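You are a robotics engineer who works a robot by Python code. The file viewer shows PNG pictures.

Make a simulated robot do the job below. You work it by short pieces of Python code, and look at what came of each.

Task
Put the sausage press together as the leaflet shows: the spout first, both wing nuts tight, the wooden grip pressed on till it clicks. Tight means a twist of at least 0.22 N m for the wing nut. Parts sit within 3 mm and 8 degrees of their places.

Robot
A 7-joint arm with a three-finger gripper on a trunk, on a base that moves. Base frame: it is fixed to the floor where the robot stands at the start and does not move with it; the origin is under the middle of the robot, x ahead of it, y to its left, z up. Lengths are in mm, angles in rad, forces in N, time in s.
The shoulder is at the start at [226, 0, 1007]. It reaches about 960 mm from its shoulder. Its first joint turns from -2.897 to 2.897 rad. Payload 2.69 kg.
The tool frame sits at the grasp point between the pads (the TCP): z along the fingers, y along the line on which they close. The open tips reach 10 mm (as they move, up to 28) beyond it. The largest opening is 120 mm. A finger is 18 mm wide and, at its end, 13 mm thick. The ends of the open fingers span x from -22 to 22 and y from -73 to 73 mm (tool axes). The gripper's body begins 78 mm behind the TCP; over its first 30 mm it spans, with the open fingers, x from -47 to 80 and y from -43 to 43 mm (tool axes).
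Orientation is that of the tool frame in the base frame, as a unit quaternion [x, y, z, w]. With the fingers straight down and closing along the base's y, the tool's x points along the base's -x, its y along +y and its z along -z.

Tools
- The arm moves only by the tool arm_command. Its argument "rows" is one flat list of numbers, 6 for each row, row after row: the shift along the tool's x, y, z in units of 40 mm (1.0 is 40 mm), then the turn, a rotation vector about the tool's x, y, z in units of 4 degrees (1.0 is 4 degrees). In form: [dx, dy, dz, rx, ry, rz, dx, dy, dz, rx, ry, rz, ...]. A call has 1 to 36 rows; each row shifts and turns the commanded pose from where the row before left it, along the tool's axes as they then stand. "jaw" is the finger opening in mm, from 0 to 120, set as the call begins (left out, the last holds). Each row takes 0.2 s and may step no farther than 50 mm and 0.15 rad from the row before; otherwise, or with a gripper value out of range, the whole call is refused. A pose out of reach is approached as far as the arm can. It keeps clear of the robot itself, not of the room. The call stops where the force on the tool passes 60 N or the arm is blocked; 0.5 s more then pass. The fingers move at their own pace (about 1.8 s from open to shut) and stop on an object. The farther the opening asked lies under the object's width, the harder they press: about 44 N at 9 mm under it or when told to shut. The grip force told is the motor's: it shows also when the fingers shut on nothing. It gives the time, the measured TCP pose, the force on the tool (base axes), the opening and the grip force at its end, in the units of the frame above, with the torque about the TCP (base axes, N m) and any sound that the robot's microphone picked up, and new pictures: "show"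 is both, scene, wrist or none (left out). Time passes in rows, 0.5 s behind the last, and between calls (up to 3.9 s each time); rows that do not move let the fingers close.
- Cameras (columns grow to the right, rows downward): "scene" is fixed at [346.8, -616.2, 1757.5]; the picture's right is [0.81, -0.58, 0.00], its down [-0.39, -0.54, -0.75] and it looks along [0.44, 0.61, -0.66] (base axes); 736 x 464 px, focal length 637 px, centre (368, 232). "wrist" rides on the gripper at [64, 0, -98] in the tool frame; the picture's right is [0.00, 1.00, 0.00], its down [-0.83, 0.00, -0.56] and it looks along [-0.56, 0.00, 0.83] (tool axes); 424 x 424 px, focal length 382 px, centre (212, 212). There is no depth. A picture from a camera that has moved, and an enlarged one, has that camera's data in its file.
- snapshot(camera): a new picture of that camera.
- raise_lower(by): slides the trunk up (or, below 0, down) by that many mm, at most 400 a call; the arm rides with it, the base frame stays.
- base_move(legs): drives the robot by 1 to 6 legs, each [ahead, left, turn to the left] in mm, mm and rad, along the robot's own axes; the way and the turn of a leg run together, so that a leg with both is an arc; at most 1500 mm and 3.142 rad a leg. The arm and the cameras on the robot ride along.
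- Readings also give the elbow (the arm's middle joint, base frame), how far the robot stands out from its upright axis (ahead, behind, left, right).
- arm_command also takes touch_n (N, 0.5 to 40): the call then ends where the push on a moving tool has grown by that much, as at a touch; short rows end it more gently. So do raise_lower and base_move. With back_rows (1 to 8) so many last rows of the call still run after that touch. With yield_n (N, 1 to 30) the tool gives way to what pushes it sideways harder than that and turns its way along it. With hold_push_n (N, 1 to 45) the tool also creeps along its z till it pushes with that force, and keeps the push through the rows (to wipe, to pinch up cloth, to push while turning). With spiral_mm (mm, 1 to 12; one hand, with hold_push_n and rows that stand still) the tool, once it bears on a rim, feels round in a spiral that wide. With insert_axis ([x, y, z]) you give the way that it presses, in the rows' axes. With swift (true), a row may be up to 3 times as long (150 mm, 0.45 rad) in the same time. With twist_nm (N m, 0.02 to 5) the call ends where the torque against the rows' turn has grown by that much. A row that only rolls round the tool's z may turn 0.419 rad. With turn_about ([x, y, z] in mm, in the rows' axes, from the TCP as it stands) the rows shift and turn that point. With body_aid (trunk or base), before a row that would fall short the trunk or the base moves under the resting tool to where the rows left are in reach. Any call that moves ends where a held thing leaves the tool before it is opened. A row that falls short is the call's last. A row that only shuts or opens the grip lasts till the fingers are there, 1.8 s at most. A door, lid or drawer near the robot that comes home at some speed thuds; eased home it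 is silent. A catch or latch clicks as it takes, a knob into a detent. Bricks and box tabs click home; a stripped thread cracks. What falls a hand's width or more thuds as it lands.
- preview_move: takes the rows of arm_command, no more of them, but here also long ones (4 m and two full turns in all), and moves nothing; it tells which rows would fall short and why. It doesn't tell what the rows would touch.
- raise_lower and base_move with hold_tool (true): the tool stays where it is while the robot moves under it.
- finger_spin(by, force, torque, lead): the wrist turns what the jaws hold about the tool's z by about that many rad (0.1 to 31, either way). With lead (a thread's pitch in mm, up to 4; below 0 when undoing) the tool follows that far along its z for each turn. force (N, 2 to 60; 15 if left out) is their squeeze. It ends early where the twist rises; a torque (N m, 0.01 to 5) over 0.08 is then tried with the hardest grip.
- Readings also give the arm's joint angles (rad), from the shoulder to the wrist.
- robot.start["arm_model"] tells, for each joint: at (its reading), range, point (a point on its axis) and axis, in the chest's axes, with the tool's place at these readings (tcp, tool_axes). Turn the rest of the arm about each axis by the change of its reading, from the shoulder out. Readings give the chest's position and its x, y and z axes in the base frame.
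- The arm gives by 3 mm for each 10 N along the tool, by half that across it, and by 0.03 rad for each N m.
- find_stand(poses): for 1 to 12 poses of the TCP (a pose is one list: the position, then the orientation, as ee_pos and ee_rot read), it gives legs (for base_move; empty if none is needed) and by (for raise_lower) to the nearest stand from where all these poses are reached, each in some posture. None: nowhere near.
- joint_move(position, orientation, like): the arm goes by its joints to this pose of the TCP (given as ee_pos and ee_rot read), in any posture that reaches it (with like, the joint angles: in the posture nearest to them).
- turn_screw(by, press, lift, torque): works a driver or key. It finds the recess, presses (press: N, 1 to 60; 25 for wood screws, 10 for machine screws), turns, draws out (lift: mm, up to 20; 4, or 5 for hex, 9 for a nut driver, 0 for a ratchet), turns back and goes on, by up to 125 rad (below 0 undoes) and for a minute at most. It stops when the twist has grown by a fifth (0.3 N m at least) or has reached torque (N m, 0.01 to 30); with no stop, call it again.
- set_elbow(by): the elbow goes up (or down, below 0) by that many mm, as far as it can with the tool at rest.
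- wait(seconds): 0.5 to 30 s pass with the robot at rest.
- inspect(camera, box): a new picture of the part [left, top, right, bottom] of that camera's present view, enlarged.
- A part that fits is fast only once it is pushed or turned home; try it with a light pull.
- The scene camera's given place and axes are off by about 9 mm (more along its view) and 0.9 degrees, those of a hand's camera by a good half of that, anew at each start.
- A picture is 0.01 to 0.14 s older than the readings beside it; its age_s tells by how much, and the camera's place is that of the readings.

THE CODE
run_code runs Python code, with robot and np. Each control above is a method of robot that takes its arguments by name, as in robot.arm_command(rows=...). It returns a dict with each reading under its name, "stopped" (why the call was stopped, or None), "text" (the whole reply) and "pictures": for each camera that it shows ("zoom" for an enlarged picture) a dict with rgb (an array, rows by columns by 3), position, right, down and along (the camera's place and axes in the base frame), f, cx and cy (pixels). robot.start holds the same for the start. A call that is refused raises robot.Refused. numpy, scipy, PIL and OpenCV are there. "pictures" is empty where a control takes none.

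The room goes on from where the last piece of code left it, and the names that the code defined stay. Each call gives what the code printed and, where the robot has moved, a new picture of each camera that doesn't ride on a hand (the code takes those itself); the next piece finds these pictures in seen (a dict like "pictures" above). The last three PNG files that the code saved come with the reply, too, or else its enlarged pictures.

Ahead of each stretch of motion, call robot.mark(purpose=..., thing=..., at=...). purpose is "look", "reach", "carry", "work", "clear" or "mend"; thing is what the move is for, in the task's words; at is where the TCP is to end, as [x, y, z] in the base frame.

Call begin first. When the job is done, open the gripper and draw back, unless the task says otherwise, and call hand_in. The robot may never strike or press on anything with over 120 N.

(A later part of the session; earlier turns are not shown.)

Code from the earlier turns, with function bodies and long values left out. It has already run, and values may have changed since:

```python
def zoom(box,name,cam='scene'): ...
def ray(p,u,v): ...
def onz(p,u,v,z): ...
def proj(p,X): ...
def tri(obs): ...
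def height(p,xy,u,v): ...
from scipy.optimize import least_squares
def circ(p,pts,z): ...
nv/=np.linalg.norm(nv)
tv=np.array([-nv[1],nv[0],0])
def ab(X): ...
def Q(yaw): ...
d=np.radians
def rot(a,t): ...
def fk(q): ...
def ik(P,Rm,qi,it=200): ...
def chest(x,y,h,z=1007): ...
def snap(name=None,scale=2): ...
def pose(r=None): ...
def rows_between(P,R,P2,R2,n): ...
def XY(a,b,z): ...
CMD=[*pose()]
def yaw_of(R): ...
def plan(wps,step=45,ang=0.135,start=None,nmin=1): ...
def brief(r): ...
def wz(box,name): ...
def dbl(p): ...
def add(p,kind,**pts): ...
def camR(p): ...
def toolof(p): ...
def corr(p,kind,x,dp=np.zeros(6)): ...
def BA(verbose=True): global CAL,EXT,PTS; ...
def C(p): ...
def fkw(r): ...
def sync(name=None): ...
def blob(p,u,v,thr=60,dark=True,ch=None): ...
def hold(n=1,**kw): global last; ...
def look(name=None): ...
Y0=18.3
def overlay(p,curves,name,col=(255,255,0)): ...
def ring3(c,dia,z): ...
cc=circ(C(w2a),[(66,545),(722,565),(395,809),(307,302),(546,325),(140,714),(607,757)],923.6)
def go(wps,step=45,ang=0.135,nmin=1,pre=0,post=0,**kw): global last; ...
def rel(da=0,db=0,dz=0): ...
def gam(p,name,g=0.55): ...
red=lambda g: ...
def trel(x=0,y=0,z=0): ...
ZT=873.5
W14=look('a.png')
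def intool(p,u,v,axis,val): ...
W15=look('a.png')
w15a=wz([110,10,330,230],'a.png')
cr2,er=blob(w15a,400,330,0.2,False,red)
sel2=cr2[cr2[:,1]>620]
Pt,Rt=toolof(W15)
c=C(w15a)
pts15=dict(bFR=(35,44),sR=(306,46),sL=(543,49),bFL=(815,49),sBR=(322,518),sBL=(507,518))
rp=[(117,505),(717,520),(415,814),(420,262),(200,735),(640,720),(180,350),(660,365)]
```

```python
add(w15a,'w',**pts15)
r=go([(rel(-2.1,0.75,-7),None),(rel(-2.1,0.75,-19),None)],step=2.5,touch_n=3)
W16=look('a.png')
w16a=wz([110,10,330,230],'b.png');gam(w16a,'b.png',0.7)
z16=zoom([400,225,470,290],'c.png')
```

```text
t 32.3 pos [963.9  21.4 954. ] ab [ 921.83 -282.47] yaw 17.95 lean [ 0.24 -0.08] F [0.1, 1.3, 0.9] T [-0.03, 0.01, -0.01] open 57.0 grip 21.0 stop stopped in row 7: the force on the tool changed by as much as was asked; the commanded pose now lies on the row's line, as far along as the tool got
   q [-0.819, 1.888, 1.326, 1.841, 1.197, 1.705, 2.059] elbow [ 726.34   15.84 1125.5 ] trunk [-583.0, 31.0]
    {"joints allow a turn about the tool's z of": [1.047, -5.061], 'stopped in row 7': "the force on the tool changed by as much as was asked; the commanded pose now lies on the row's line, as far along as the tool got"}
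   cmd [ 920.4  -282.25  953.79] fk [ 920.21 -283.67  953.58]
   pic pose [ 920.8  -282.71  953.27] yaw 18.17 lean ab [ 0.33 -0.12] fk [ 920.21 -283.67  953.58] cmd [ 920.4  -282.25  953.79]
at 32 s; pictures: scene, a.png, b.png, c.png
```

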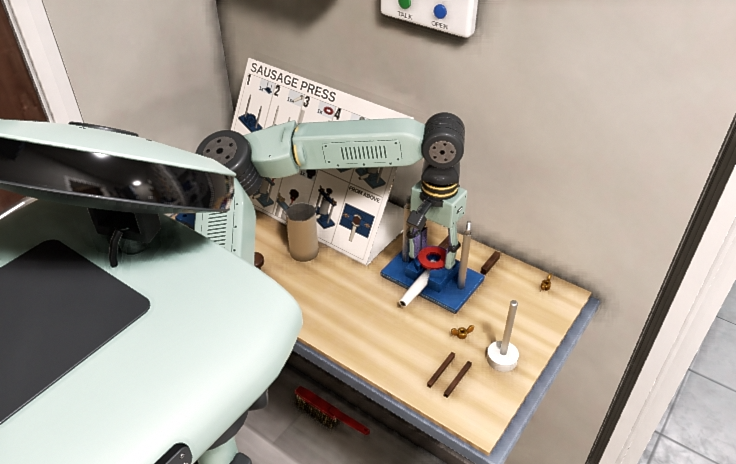

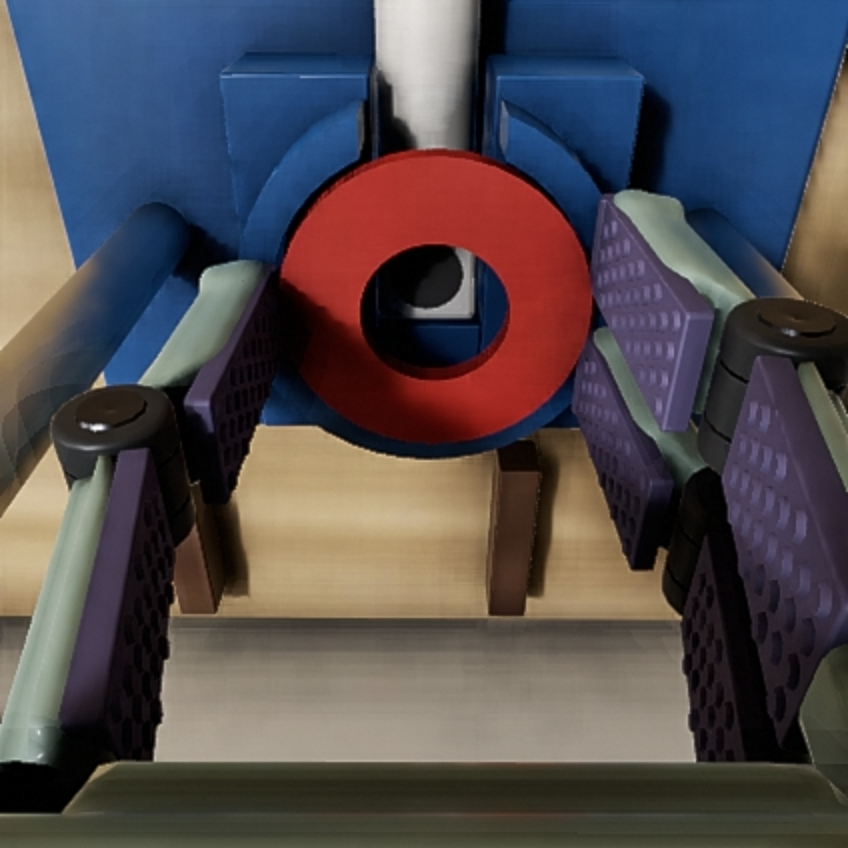

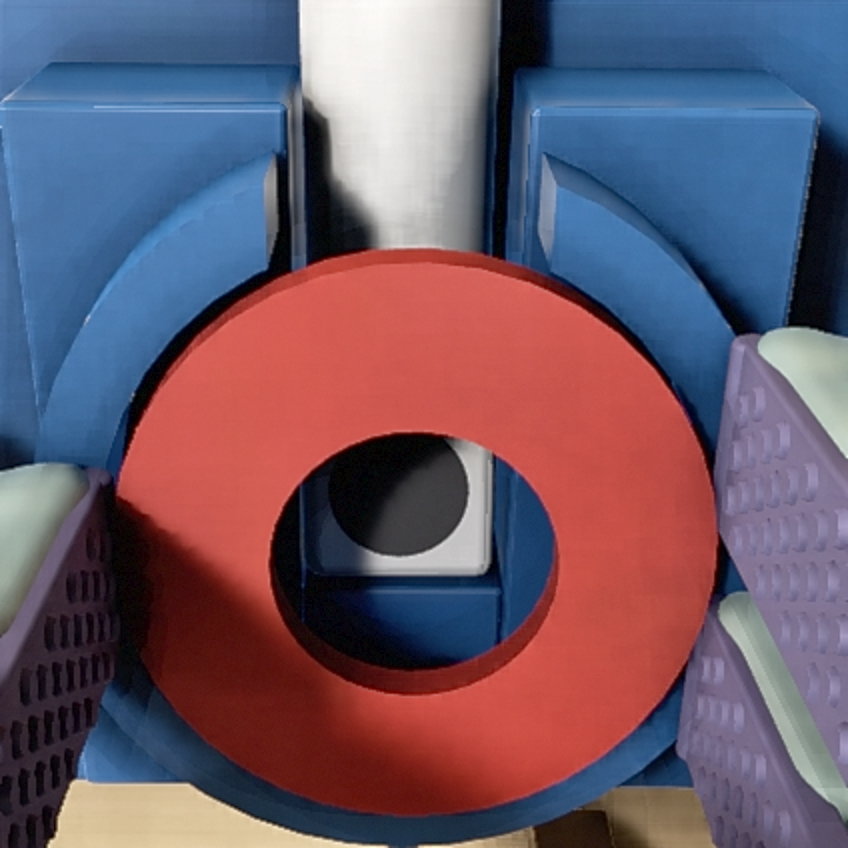

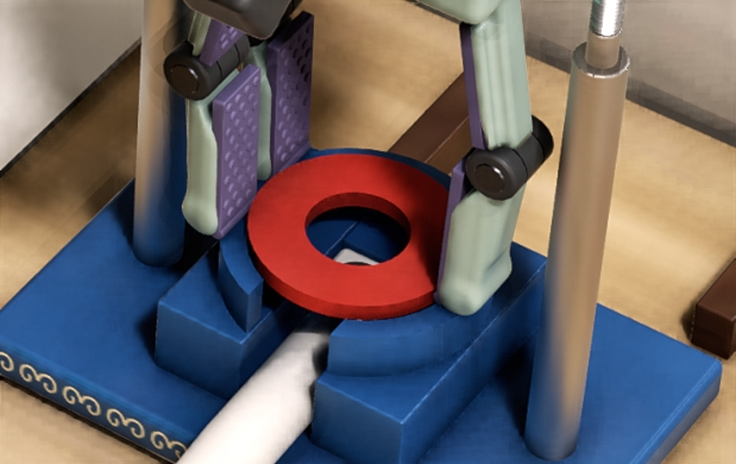

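```python
c=C(w16a);Pt,Rt=toolof(W16)
pts16=dict(bFR=(1,104),sR=(284,106),sL=(533,111),bFL=(819,113),sBR=(303,588),sBL=(499,590))
for n,(u,v) in pts16.items(): print(n,ab(onz(c,u,v,910))-ab(PTS[n]))
for z in (923.6,925,926.5):
    o=circ(c,[(267,270),(553,272),(133,397),(190,320),(108,460),(620,318),(680,395)],z);print('in',z,ab(np.r_[o[0],0]),o[1],o[2])
    o=circ(c,[(264,182),(556,186),(87,320),(42,420),(735,335),(410,846),(190,782),(625,785)],z);print('out',z,ab(np.r_[o[0],0]),o[1],o[2])
for dz in (22,23,24,25):
    o=circ(c,rp,Pt[2]-dz);print(dz,ab(np.r_[o[0],Pt[2]-dz]),o[1],Rt.T@(np.r_[o[0],Pt[2]-dz]-Pt))
z16b=zoom([412,240,456,280],'c.png')
```

```text
bFR [-1.58 -0.11  0.03]
sR [-1.48 -0.14  0.01]
sL [-1.37 -0.8   0.08]
bFL [-1.11 -0.68  0.04]
sBR [-1.72 -0.52  0.05]
sBL [-1.52 -0.49  0.05]
in 923.6 [ 921.02 -283.4     0.  ] 59.58977338731626 [-0.05  0.02 -0.08  0.09  0.04  0.   -0.01]
out 923.6 [ 921.06 -283.33    0.  ] 73.11256061403947 [ 0.04 -0.16  0.13  0.1  -0.09 -0.15 -0.2   0.32]
in 925 [ 920.35 -283.41    0.  ] 58.95954883197971 [-0.05  0.02 -0.08  0.08  0.04  0.   -0.01]
out 925 [ 920.39 -283.34    0.  ] 72.3393183548485 [ 0.04 -0.16  0.13  0.1  -0.09 -0.15 -0.19  0.32]
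in 926.5 [ 919.64 -283.42    0.  ] 58.28430823700356 [-0.05  0.02 -0.08  0.08  0.04  0.   -0.01]
out 926.5 [ 919.68 -283.34    0.  ] 71.51084450570298 [ 0.04 -0.16  0.12  0.1  -0.09 -0.14 -0.19  0.31]
22 [ 919.14 -282.68  931.27] 56.55274698429807 [ 1.78  0.07 21.99]
23 [ 919.64 -282.67  930.27] 57.006225647475326 [ 1.3   0.09 22.99]
24 [ 920.13 -282.66  929.27] 57.459704310671654 [ 0.81  0.1  24.  ]
25 [ 920.62 -282.65  928.27] 57.91318297380362 [ 0.32  0.11 25.  ]
at 32 s; pictures: c.png
```

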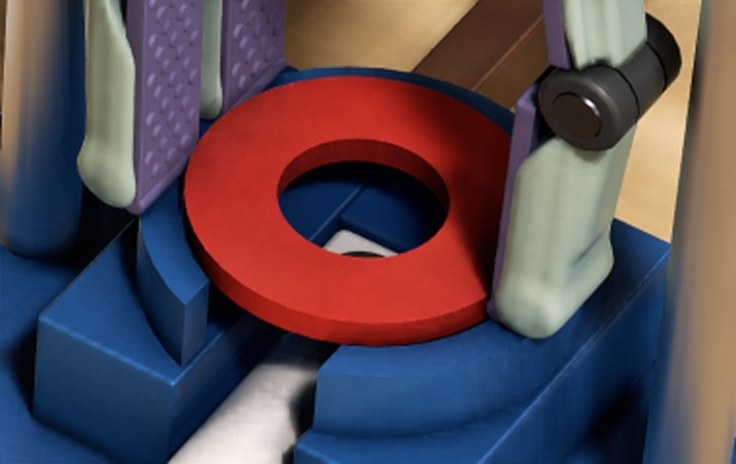

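```python
add(w16a,'w',**pts16)
r=go([(rel(0.8,-0.8,0.3),None),(rel(0.8,-0.8,-4.5),None)],step=1.2,touch_n=3.5)
W17=look()
w17a=wz([110,10,330,230],'b.png');gam(w17a,'b.png',0.7)
z17=zoom([412,240,456,280],'c.png')
```

```text
t 34.3 pos [964.2  21.1 954. ] ab [ 922.02 -282.85] yaw 17.95 lean [ 0.24 -0.08] F [0.4, -0.2, 0.2] T [0.07, 0.01, 0.03] open 57.0 grip 20.7 stop stopped in row 7: the force on the tool changed by as much as was asked; the commanded pose now lies on the row's line, as far along as the tool got
   q [-0.819, 1.89, 1.326, 1.841, 1.197, 1.705, 2.059] elbow [ 728.86   19.96 1124.5 ] trunk [-583.0, 30.0]
    {"joints allow a turn about the tool's z of": [1.047, -5.061], 'stopped in row 7': "the force on the tool changed by as much as was asked; the commanded pose now lies on the row's line, as far along as the tool got"}
   cmd [ 921.2  -283.05  954.01] fk [ 920.38 -283.62  954.03]
   pic pose [ 920.96 -283.17  953.26] yaw 18.17 lean ab [ 0.32 -0.11] fk [ 920.38 -283.62  954.03] cmd [ 921.2  -283.05  954.01]
at 34 s; pictures: scene, b.png, c.png
```

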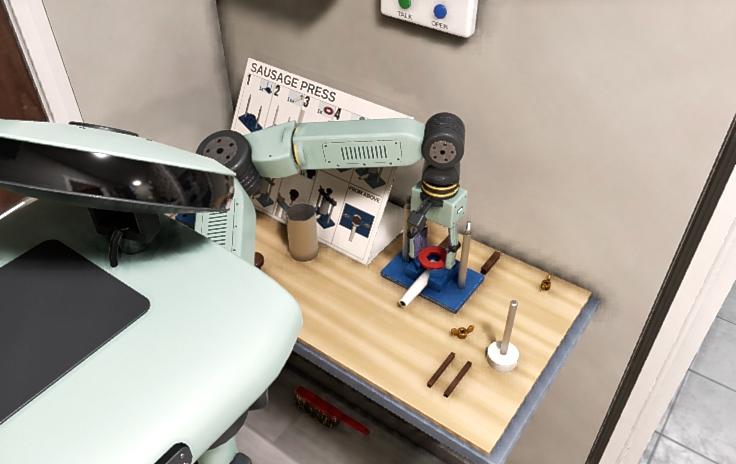

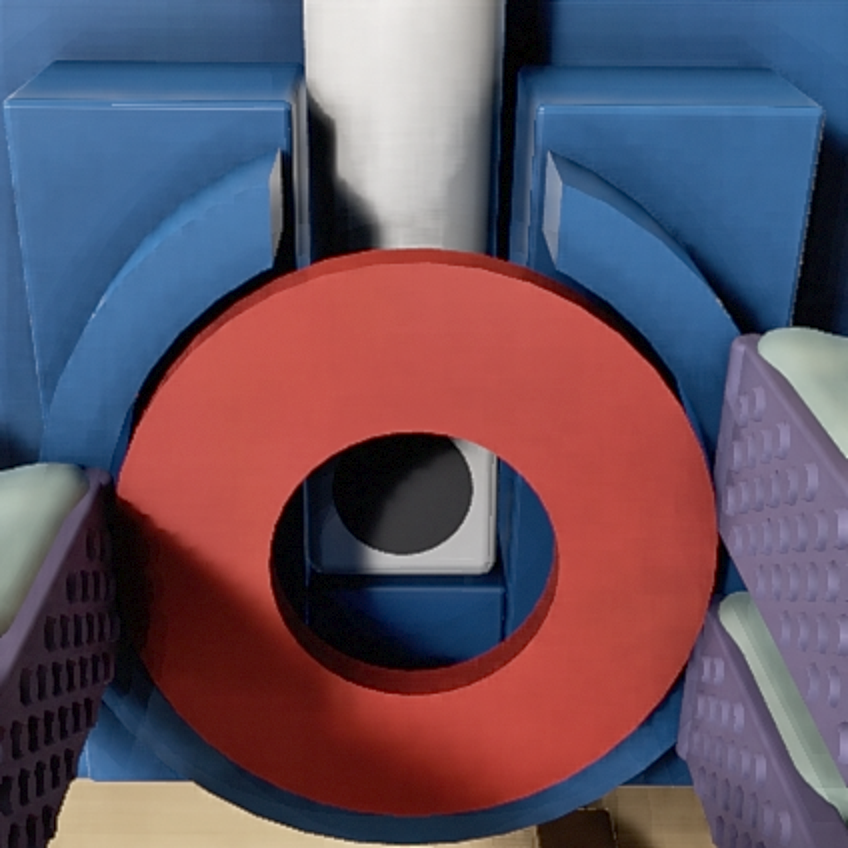

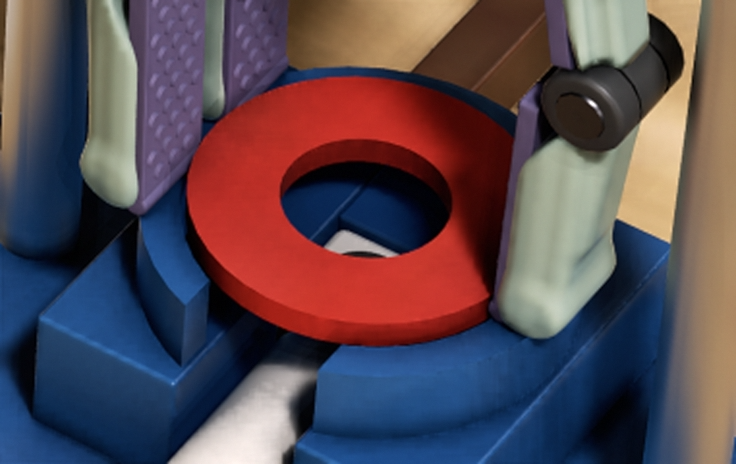

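```python
robot.mark(purpose='clear',thing='red ring',at=[float(x) for x in CMD[0]])
r=hold(1,jaw=63)
W18=look('a.png')
z18=zoom([412,240,456,280],'c.png')
```

```text
t 34.8 pos [964.7  20.8 953. ] ab [ 922.4  -283.29] yaw 17.95 lean [ 0.24 -0.08] F [-1.0, -0.2, -0.5] T [0.02, 0.04, -0.02] open 63.6 grip 0.1 stop None
   q [-0.815, 1.888, 1.328, 1.834, 1.197, 1.707, 2.061] elbow [ 728.08   16.32 1125.9 ] trunk [-583.0, 30.0]
    {'mean force': [0.02, 0.12, -0.23], "joints allow a turn about the tool's z of": [1.047, -5.061]}
   pic pose [ 923.2  -282.9   953.96] yaw 18.21 lean ab [ 0.23 -0.12] fk [ 921.79 -283.85  953.68] cmd [ 921.2  -283.05  954.01]
at 35 s; pictures: scene, a.png, c.png
```

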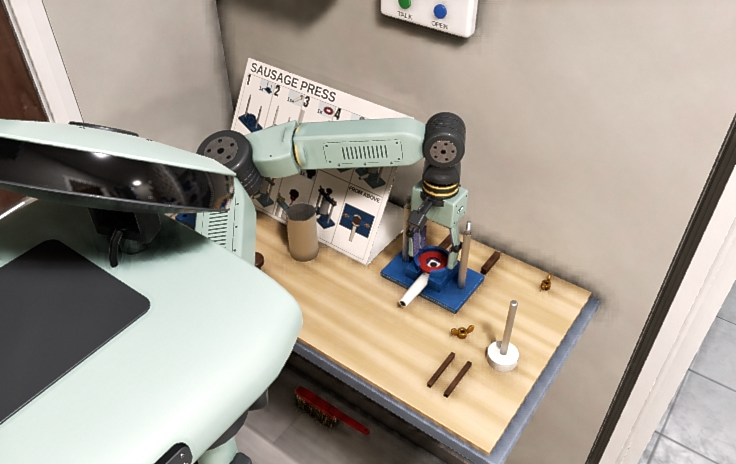

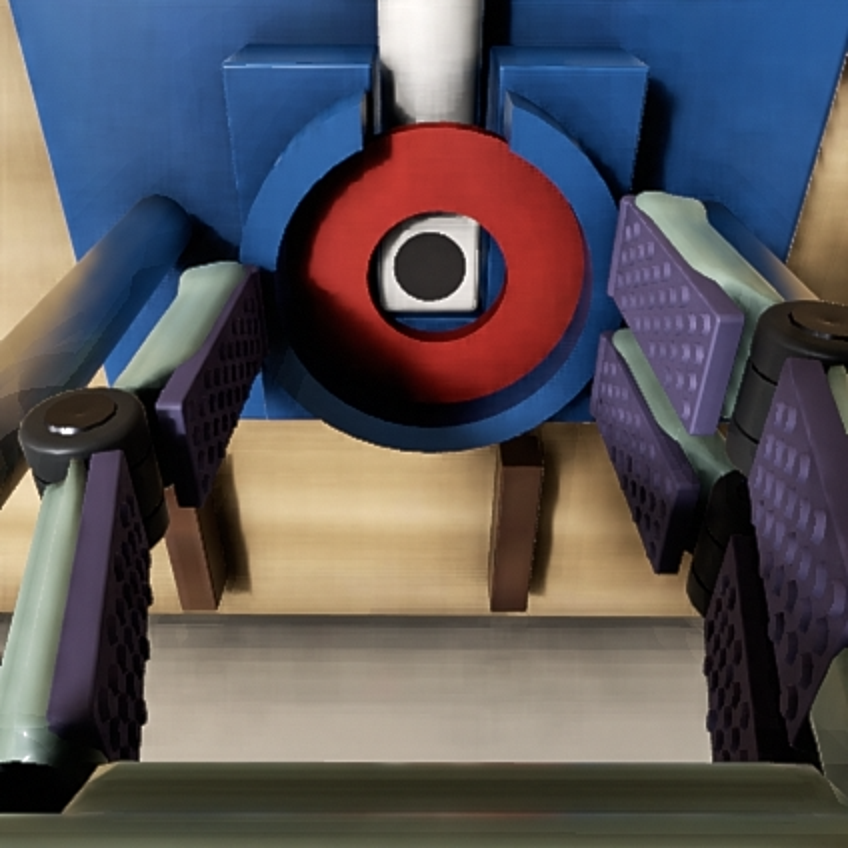

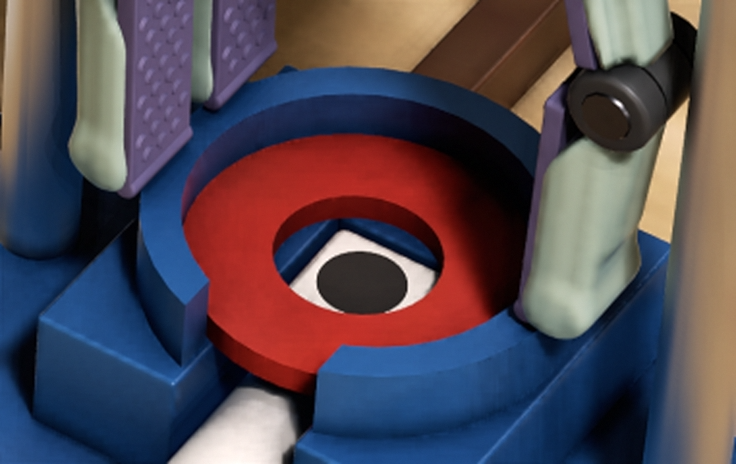

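```python
import inspect as _i
zc=zoom([265,190,345,270],'b.png')
overlay(zc,[ring3(XY(838.1,-31.9,0),58,ZT),ring3(XY(838.1,-31.9,0),58,ZT+106)],'b.png')
robot.mark(purpose='reach',thing='cylinder',at=[float(x) for x in XY(838,-32,980)])
r=go([(XY(905,-283,972),Q(d(Y0))),(XY(868,-281,990),Q(d(Y0))),(XY(842,-225,1020),Q(d(Y0))),(XY(836,-130,1038),Q(d(Y0))),(XY(836,-33,1035),Q(d(Y0)))],step=40)
W19=look('a.png')
```

```text
t 37.2 pos [ 805.   233.7 1032.9] ab [837.66 -31.  ] yaw 17.95 lean [ 0.26 -0.19] F [0.1, 1.2, -1.4] T [0.03, 0.01, 0.02] open 63.6 grip 0.0 stop None
   q [-1.452, 1.878, 1.082, 1.868, 1.107, 1.913, 2.571] elbow [ 542.94  124.66 1129.9 ] trunk [-583.0, 30.0]
    {"joints allow a turn about the tool's z of": [0.349, -0.524]}
   cmd [ 836.  -33. 1035.] fk [ 837.57  -30.98 1033.4 ]
   pic pose [ 838.97  -31.22 1033.38] yaw 18.24 lean ab [ 0.25 -0.22] fk [ 837.57  -30.98 1033.4 ] cmd [ 836.  -33. 1035.]
at 37 s; pictures: scene, b.png, a.png
```

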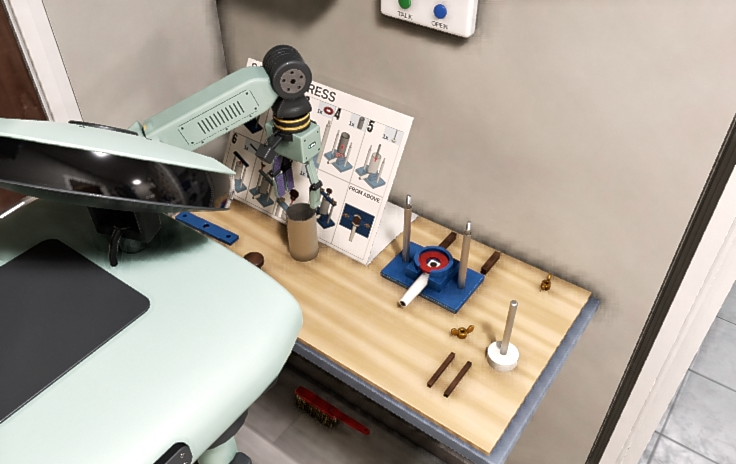

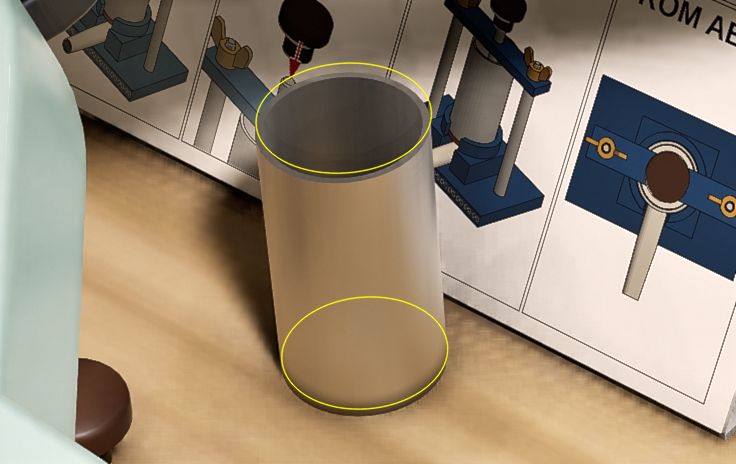

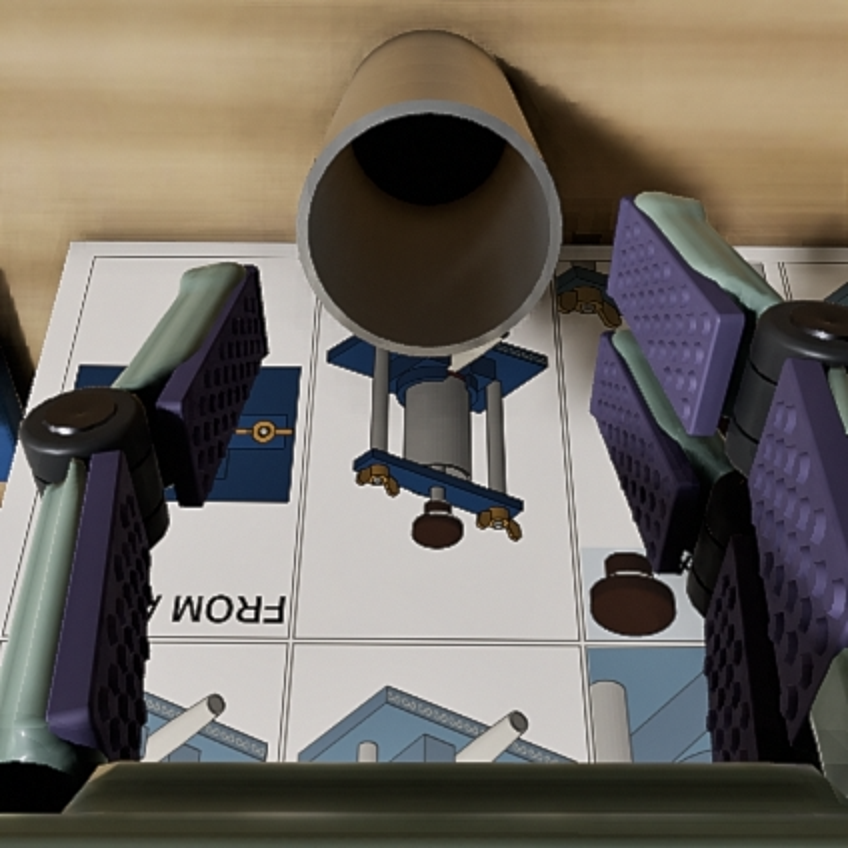

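```python
w19a=wz([125,5,305,185],'a.png')
from scipy.ndimage import map_coordinates,gaussian_filter
def edgefit(p,c,dia,z,angs,sign=0,rad=1.5,ch=None,fixd=False,it=2):
    q=C(p);g=p['rgb'].astype(float);g=g.mean(2) if ch is None else ch(g);g=gaussian_filter(g,1.0)
    c=np.array(c[:2],float)
    for _ in range(it):
        P=[]
        for t in np.radians(angs):
            e=np.cos(t)*nv+np.sin(t)*tv;rs=dia/2+np.linspace(-rad,rad,61)
            X=np.r_[c,z]+rs[:,None]*e;uv=proj(q,X)-0.5
            if uv.min()<1 or uv[:,0].max()>g.shape[1]-2 or uv[:,1].max()>g.shape[0]-2: continue
            val=map_coordinates(g,[uv[:,1],uv[:,0]],order=1);gr=np.gradient(val)
            k=np.argmax(np.abs(gr) if sign==0 else sign*gr);P.append(X[k,:2])
        P=np.array(P)
        f=lambda x:np.linalg.norm(P-x[:2],axis=1)-(dia if fixd else x[2])/2
        s=least_squares(f,[*c,dia],loss='cauchy',f_scale=0.15);c=s.x[:2]
        if not fixd: dia=s.x[2]
        rad=max(0.6,rad/2)
    return ab(np.r_[c,z]),dia,float(np.median(np.abs(f(s.x))))
for z in (977,979.5,982):
    o=circ(C(W19),[(298,225),(563,228),(432,100),(430,355)],z)
    print(edgefit(w19a,o[0],o[1],z,np.arange(0,360,6),rad=1.2),edgefit(w19a,o[0],o[1]-5.5,z,np.arange(0,360,6),rad=1.2))
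o=circ(C(W19),[(432,30),(375,48),(488,52)],ZT);print(ab(np.r_[o[0],0]),o[1])
print(edgefit(w19a,XY(836,-32,0),57.7,ZT,np.arange(130,230,4),rad=3,fixd=True))
```

```text
(array([836.49, -32.32, 977.  ]), np.float64(57.41707276258265), 0.05747434082369551) (array([836.5 , -32.33, 977.  ]), np.float64(52.403132240336795), 0.029795306205505412)
(array([835.54, -32.32, 979.5 ]), np.float64(56.514871901632674), 0.057609199754592666) (array([835.55, -32.33, 979.5 ]), np.float64(51.57914690006818), 0.029912981880208633)
(array([834.59, -32.32, 982.  ]), np.float64(55.61802815305827), 0.055181696948832126) (array([834.6 , -32.33, 982.  ]), np.float64(50.75876624127654), 0.029301036446588213)
[838.97 -32.43   0.  ] 61.287940216421596
(array([837.08, -32.52, 873.5 ]), 57.7, 0.026329448184679194)
at 37 s; pictures: a.png
```

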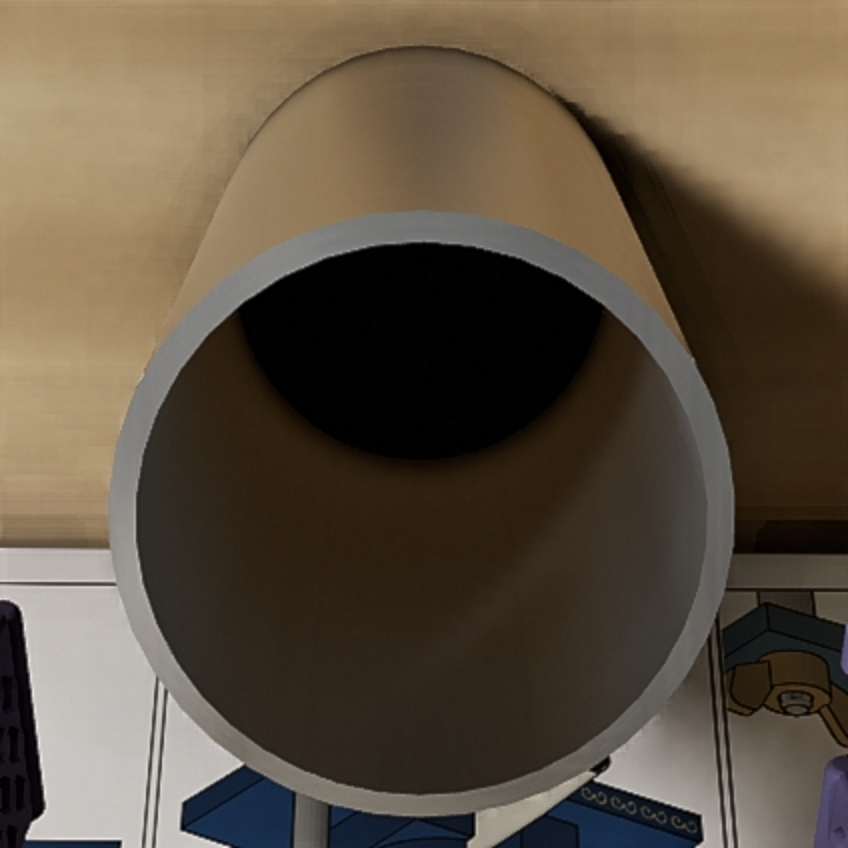

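```python
r=go([(rel(-1.5,-1.2,-20),None),(rel(-1.5,-1.2,-60),None)],step=20,jaw=76)
W20=look('a.png')
w20a=wz([100,100,330,330],'b.png')
Pt,Rt=toolof(W20)
for z in (975,977,979):
    e=edgefit(w20a,Pt,57.5*(Pt[2]+103-z)/(Pt[2]+103-976.5),z,np.arange(0,360,6),rad=2.2,sign=0);e2=edgefit(w20a,XY(*e[0]),e[1]-5,z,np.arange(0,360,6),rad=1.2);print(e,e2,Rt.T@(XY(*e[0])-Pt))
```

```text
t 38.4 pos [803.5 229.1 972.7] ab [834.79 -34.9 ] yaw 17.95 lean [ 0.15 -0.21] F [-0.3, 0.7, -0.2] T [0.02, -0.03, -0.02] open 76.3 grip 0.1 stop None
   q [-1.499, 1.845, 1.192, 1.988, 1.157, 1.785, 2.559] elbow [ 527.46  131.68 1115.6 ] trunk [-583.0, 30.0]
    {"joints allow a turn about the tool's z of": [0.524, -0.698]}
   cmd [834.5 -34.2 975. ] fk [834.65 -34.47 973.69]
   pic pose [835.82 -33.4  974.07] yaw 18.19 lean ab [ 0.15 -0.31] fk [834.65 -34.47 973.69] cmd [834.5 -34.2 975. ]
(array([835.95, -32.07, 975.  ]), np.float64(55.983878233515114), 0.3078234674758491) (array([836.26, -31.47, 975.  ]), np.float64(51.97743711287763), 0.2784535549833169) [-0.12  1.32 -0.94]
(array([835.76, -31.1 , 977.  ]), np.float64(57.33815268667089), 0.04540000608311523) (array([835.73, -31.1 , 977.  ]), np.float64(52.34376637305208), 0.031212023462105165) [ 0.06  2.28 -2.95]
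(array([835.62, -31.89, 979.  ]), np.float64(53.765501246442106), 0.28184396663068867) (array([834.95, -31.44, 979.  ]), np.float64(50.4794895468156), 0.1755073435632255) [ 0.2   1.48 -4.94]
at 38 s; pictures: scene, a.png, b.png
```

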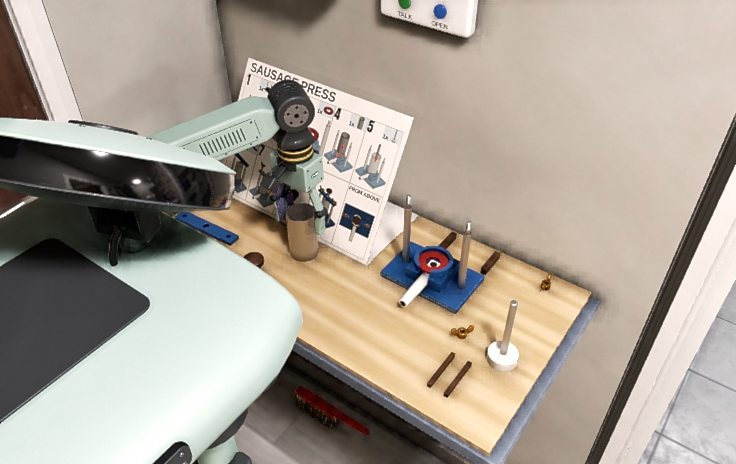

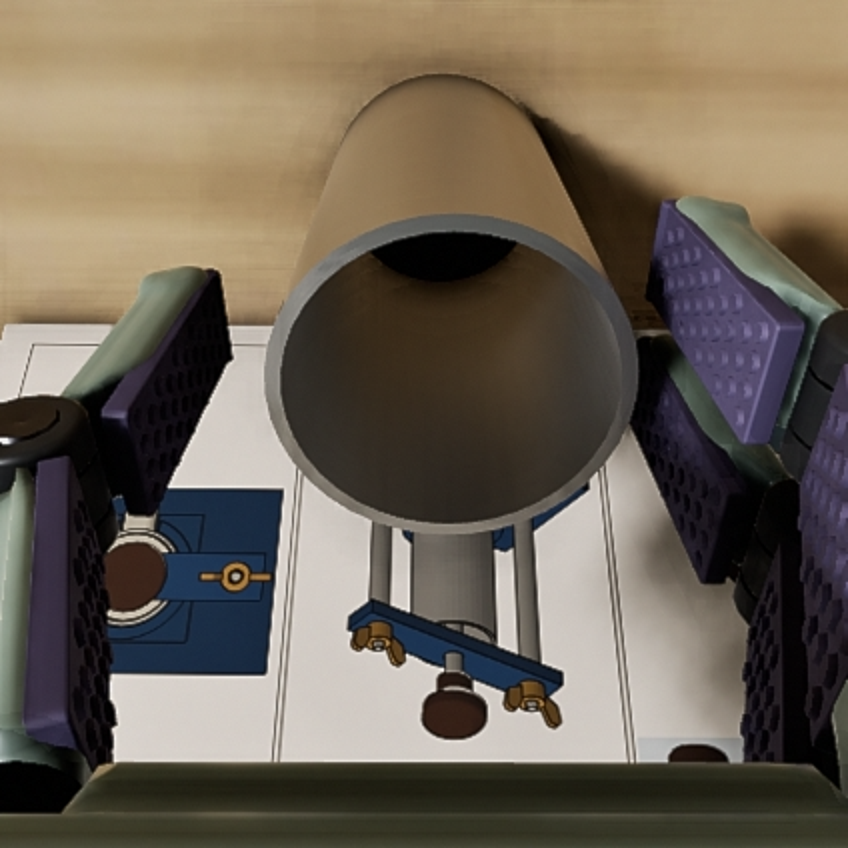

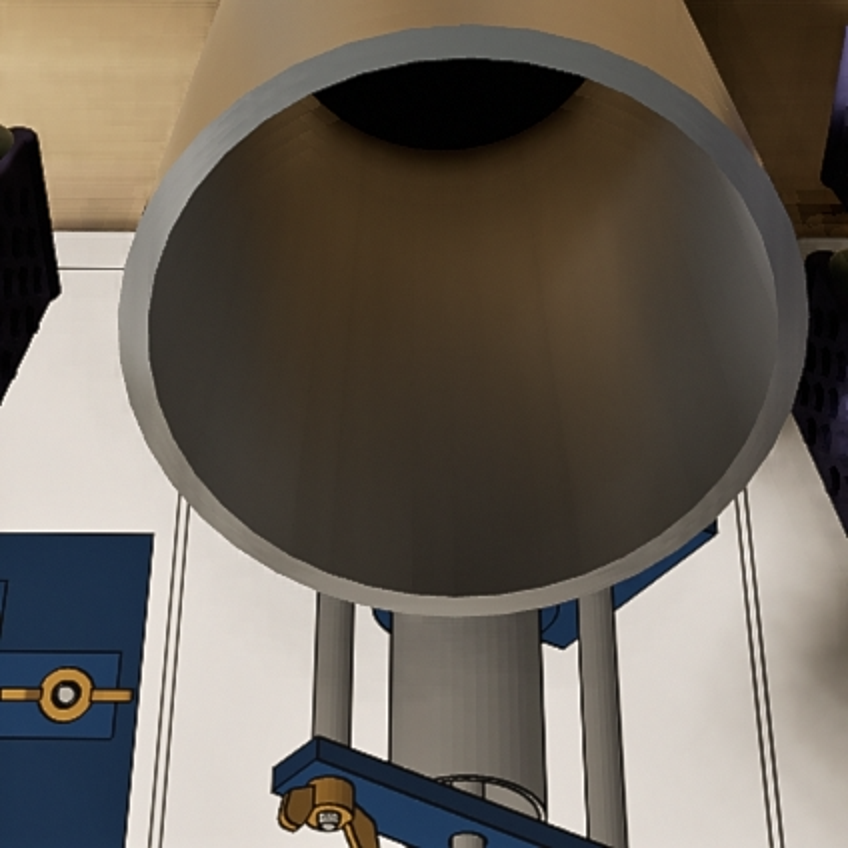

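```python
r=go([(rel(0,2.2,0),None)],post=3,jaw=47)
W21=look()
assert 54<r['opening']<59 and r['grip_force']>20
robot.mark(purpose='carry',thing='cylinder',at=[float(x) for x in XY(921,-283,1015)])
r=go([(XY(833,-45,1012),Q(d(Y0))),(XY(830,-130,1042),Q(d(Y0))),(XY(845,-240,1046),Q(d(Y0))),(XY(880,-280,1043),Q(d(Y0))),(XY(920.5,-283,1034),Q(d(Y0)))],step=36)
W22=look('a.png')
z22=zoom([400,215,470,290],'c.png')
```

```text
t 39.3 pos [803.5 230.7 972.7] ab [835.3  -33.38] yaw 17.95 lean [ 0.26 -0.19] F [-0.1, 0.7, 0.1] T [-0.01, -0.02, -0.03] open 57.3 grip 34.0 stop None
   q [-1.499, 1.841, 1.192, 1.983, 1.159, 1.787, 2.564] elbow [ 526.32  133.   1117.2 ] trunk [-583.0, 30.0]
    {'mean force': [-0.09, 0.21, -0.38], "joints allow a turn about the tool's z of": [0.524, -0.698]}
   cmd [834.5 -32.  975. ] fk [835.53 -32.75 973.51]
   pic pose [836.15 -32.28 974.07] yaw 18.17 lean ab [ 0.24 -0.29] fk [835.53 -32.75 973.51] cmd [834.5 -32.  975. ]
t 41.8 pos [ 965.5   19.2 1034.6] ab [ 922.66 -285.06] yaw 17.95 lean [ 0.26 -0.19] F [-0.6, 0.4, -3.2] T [-0.04, -0.03, 0.02] open 57.3 grip 41.8 stop None
   q [-0.787, 1.995, 1.234, 1.695, 1.093, 1.817, 2.105] elbow [ 721.32   -3.15 1166.1 ] trunk [-583.0, 30.0]
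    {"joints allow a turn about the tool's z of": [0.873, -5.061]}
   cmd [ 920.5 -283.  1034. ] fk [ 922.01 -284.79 1034.97]
   pic pose [ 922.67 -284.99 1035.94] yaw 18.20 lean ab [ 0.21 -0.26] fk [ 922.01 -284.79 1034.97] cmd [ 920.5 -283.  1034. ]
at 42 s; pictures: scene, a.png, c.png
```

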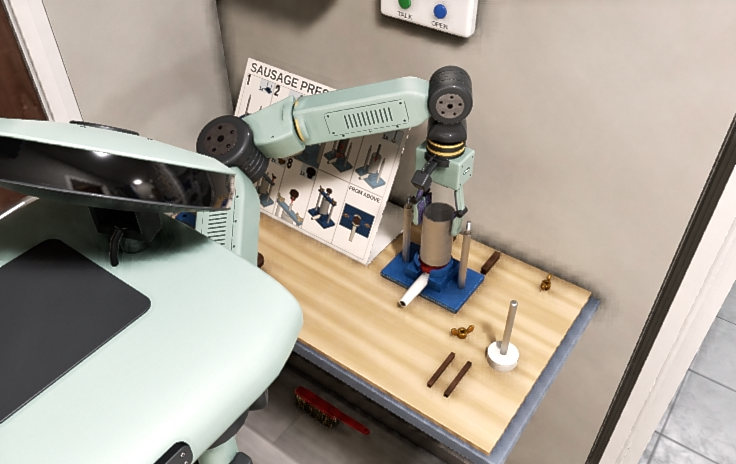

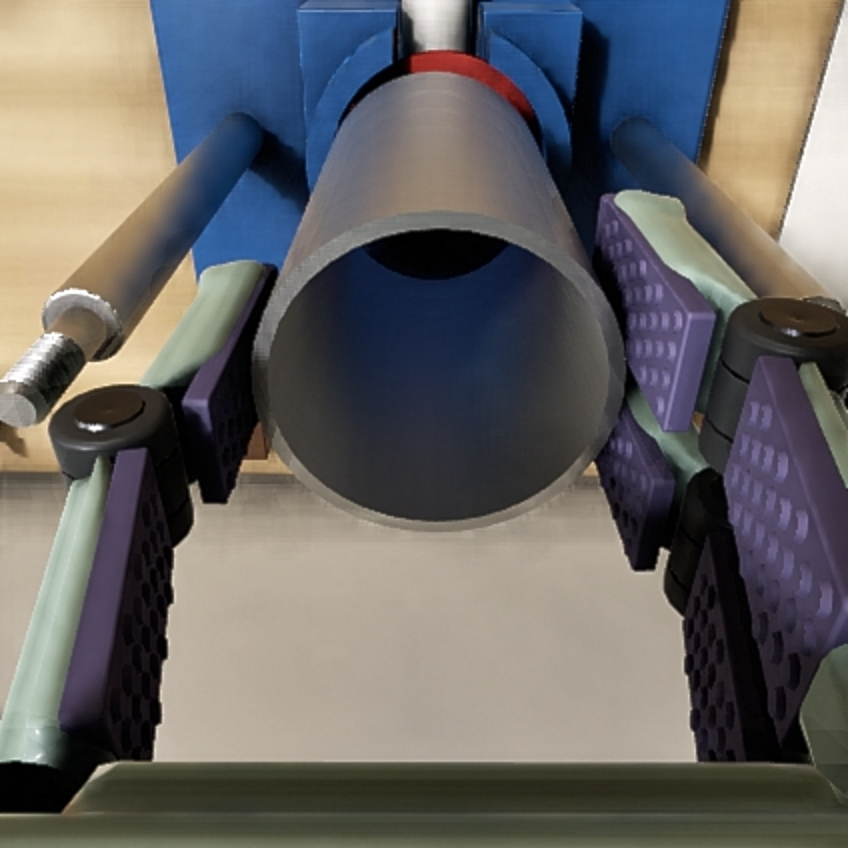

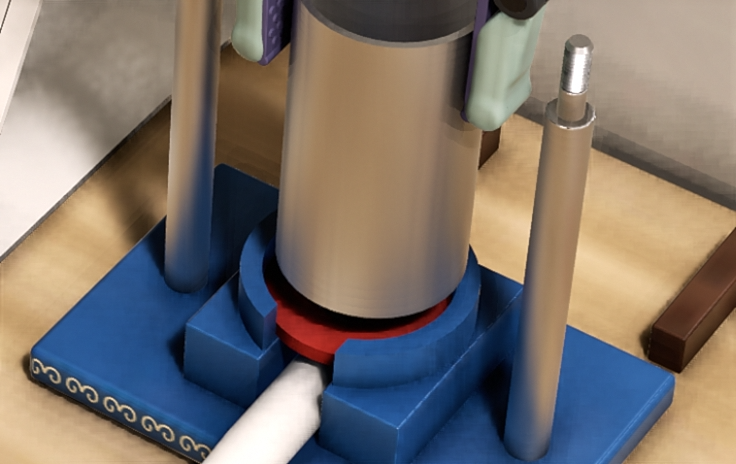

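```python
w22a=wz([142,0,298,156],'a.png');gam(w22a,'a.png',0.7)
Pt,Rt=toolof(W22)
zb=Pt[2]-100.3
for dd in (57.5,58):
  print('foot',edgefit(w22a,XY(922.5,-284.7,0),dd,zb,np.arange(125,236,3),rad=2.5,fixd=True))
for z in (922,923.6,925):
    A=np.r_[np.arange(100,156,3),np.arange(206,262,3)]
    print('in',edgefit(w22a,XY(921,-283,0),60,z,A,rad=2.5,sign=1))
w22b=wz([100,100,330,330],'b.png')
e=edgefit(w22b,Pt,57.4,Pt[2]+3,np.arange(0,360,6),rad=1.5);print(e,Rt.T@(XY(*e[0])-Pt))
overlay(w22a,[ring3(XY(921,-283,0),60,923.6),ring3(XY(922.5,-284.7,0),57.7,zb)],'b.png')
```

```text
foot (array([ 922.55, -284.89,  935.64]), 57.5, 0.04306118623281918)
foot (array([ 922.83, -284.87,  935.64]), 58, 0.0436956888947293)
in (array([ 921.65, -283.5 ,  922.  ]), np.float64(60.18146585572816), 0.05829839615643451)
in (array([ 921.22, -283.54,  923.6 ]), np.float64(59.78577673408831), 0.05644981534813631)
in (array([ 920.79, -283.54,  925.  ]), np.float64(59.3550790878819), 0.043973358006036634)
(array([ 922.13, -284.65, 1038.94]), np.float64(57.25139637916581), 0.05271499725311557) [ 0.53  0.32 -3.  ]
at 42 s; pictures: a.png, b.png
```

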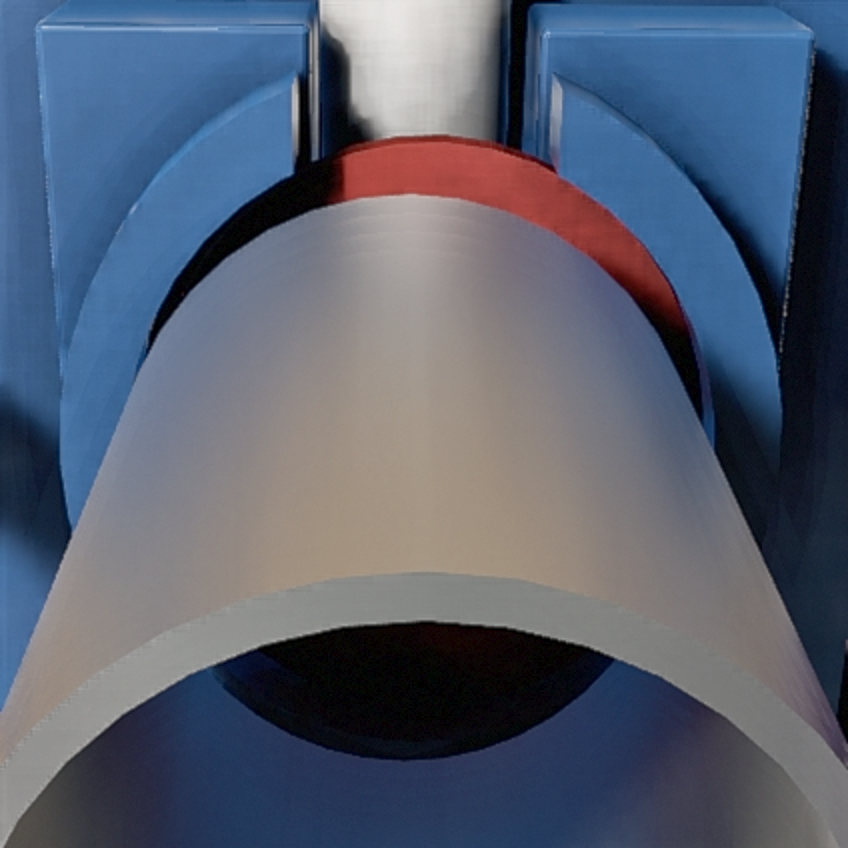

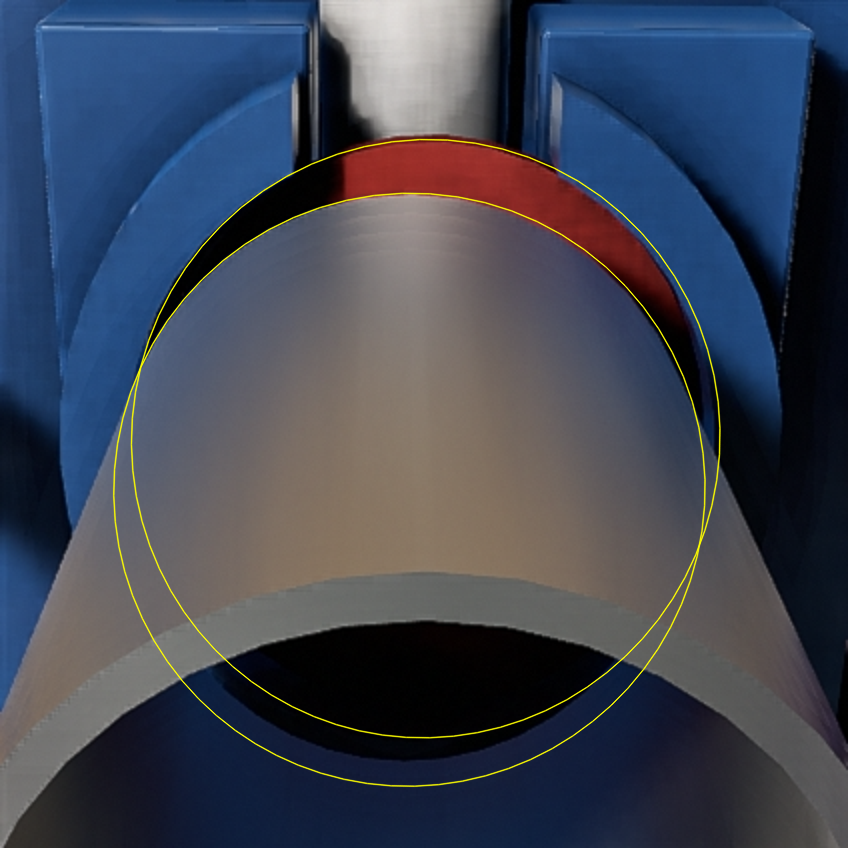

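```python
r=go([(rel(-1.2,1.4,-6),None),(rel(-1.2,1.4,-27),None)],step=3,touch_n=6)
W23=look('a.png')
z23=zoom([400,215,470,290],'c.png')
```

```text
t 43.3 pos [ 961.2   20.4 1027. ] ab [ 918.95 -282.57] yaw 17.95 lean [ 0.15 -0.21] F [0.4, -0.1, -1.8] T [0.01, 0.04, 0.01] open 57.3 grip 41.4 stop stopped in row 5: the force on the tool changed by as much as was asked; the commanded pose now lies on the row's line, as far along as the tool got
   q [-0.803, 1.983, 1.234, 1.724, 1.098, 1.806, 2.098] elbow [ 720.9     4.47 1162.4 ] trunk [-583.0, 30.0]
    {"joints allow a turn about the tool's z of": [0.873, -5.061], 'stopped in row 5': "the force on the tool changed by as much as was asked; the commanded pose now lies on the row's line, as far along as the tool got"}
   cmd [ 919.31 -281.61 1027.04] fk [ 919.5  -283.39 1027.04]
   pic pose [ 919.64 -281.64 1027.67] yaw 18.20 lean ab [ 0.24 -0.13] fk [ 919.5  -283.39 1027.04] cmd [ 919.31 -281.61 1027.04]
at 43 s; pictures: scene, a.png, c.png
```

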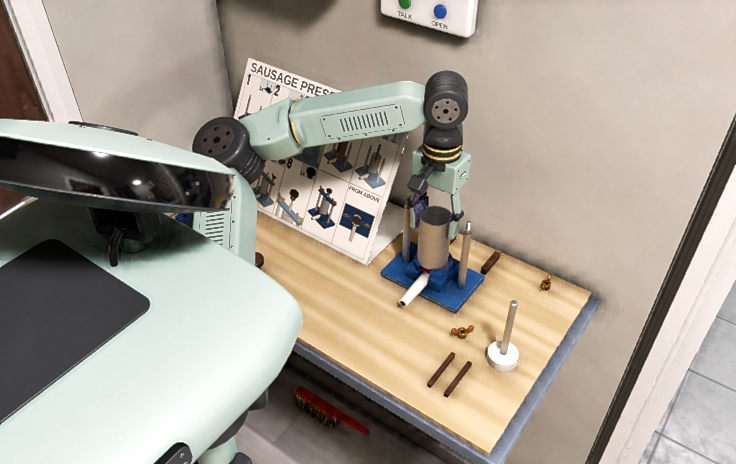

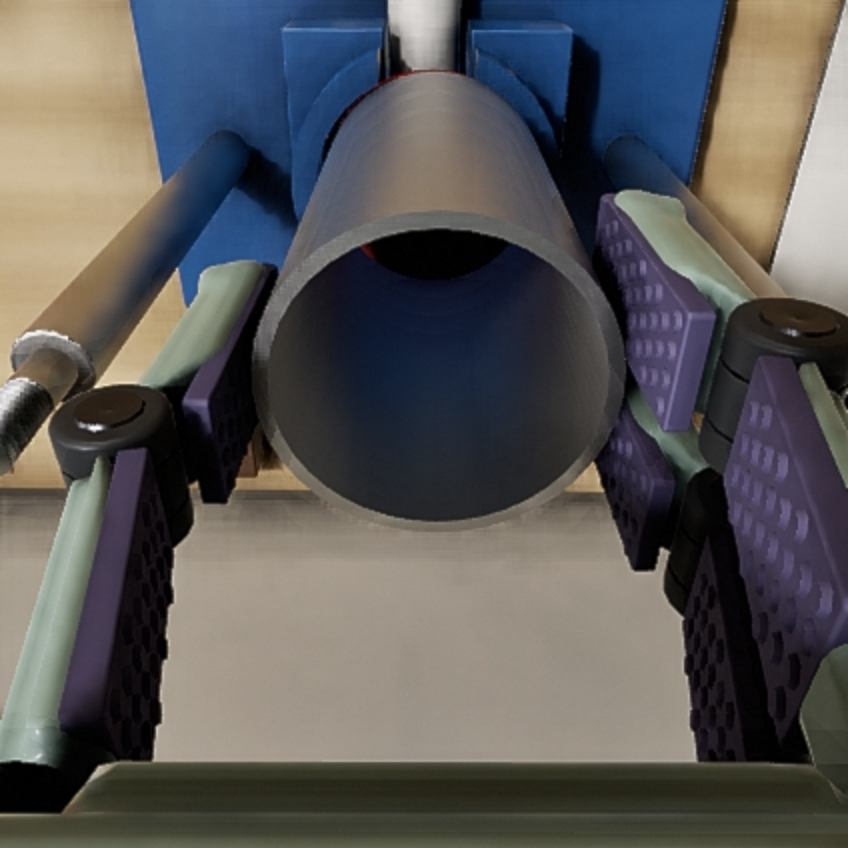

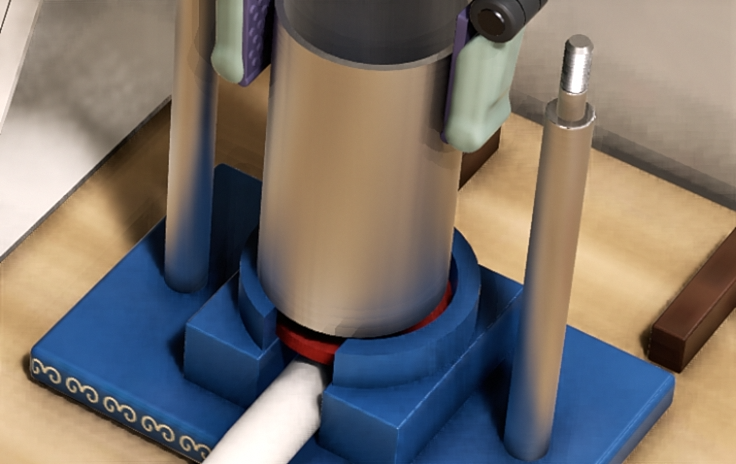

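```python
w23a=wz([135,0,291,156],'a.png');gam(w23a,'a.png',0.7)
Pt,Rt=toolof(W23)
zb=Pt[2]-100.3
print('foot',edgefit(w23a,XY(919.5,-281.6,0),57.5,zb,np.arange(125,236,3),rad=1.5,fixd=True))
c=C(w23a)
for z in (923.6,):
    A=np.r_[np.arange(100,156,3),np.arange(206,262,3)]
    print('out',edgefit(w23a,XY(921,-283,0),73.5,z,A,rad=1.5))
overlay(w23a,[ring3(XY(921,-283,0),60,923.6),ring3(XY(921,-283,0),73.5,923.6),ring3(XY(919.5,-281.6,0),57.5,zb)],'b.png')
```

```text
foot (array([ 919.61, -281.5 ,  927.37]), 57.5, 0.14399965890106614)
out (array([ 920.69, -283.26,  923.6 ]), np.float64(72.3417763734228), 0.17463729478758694)
at 43 s; pictures: a.png, b.png
```

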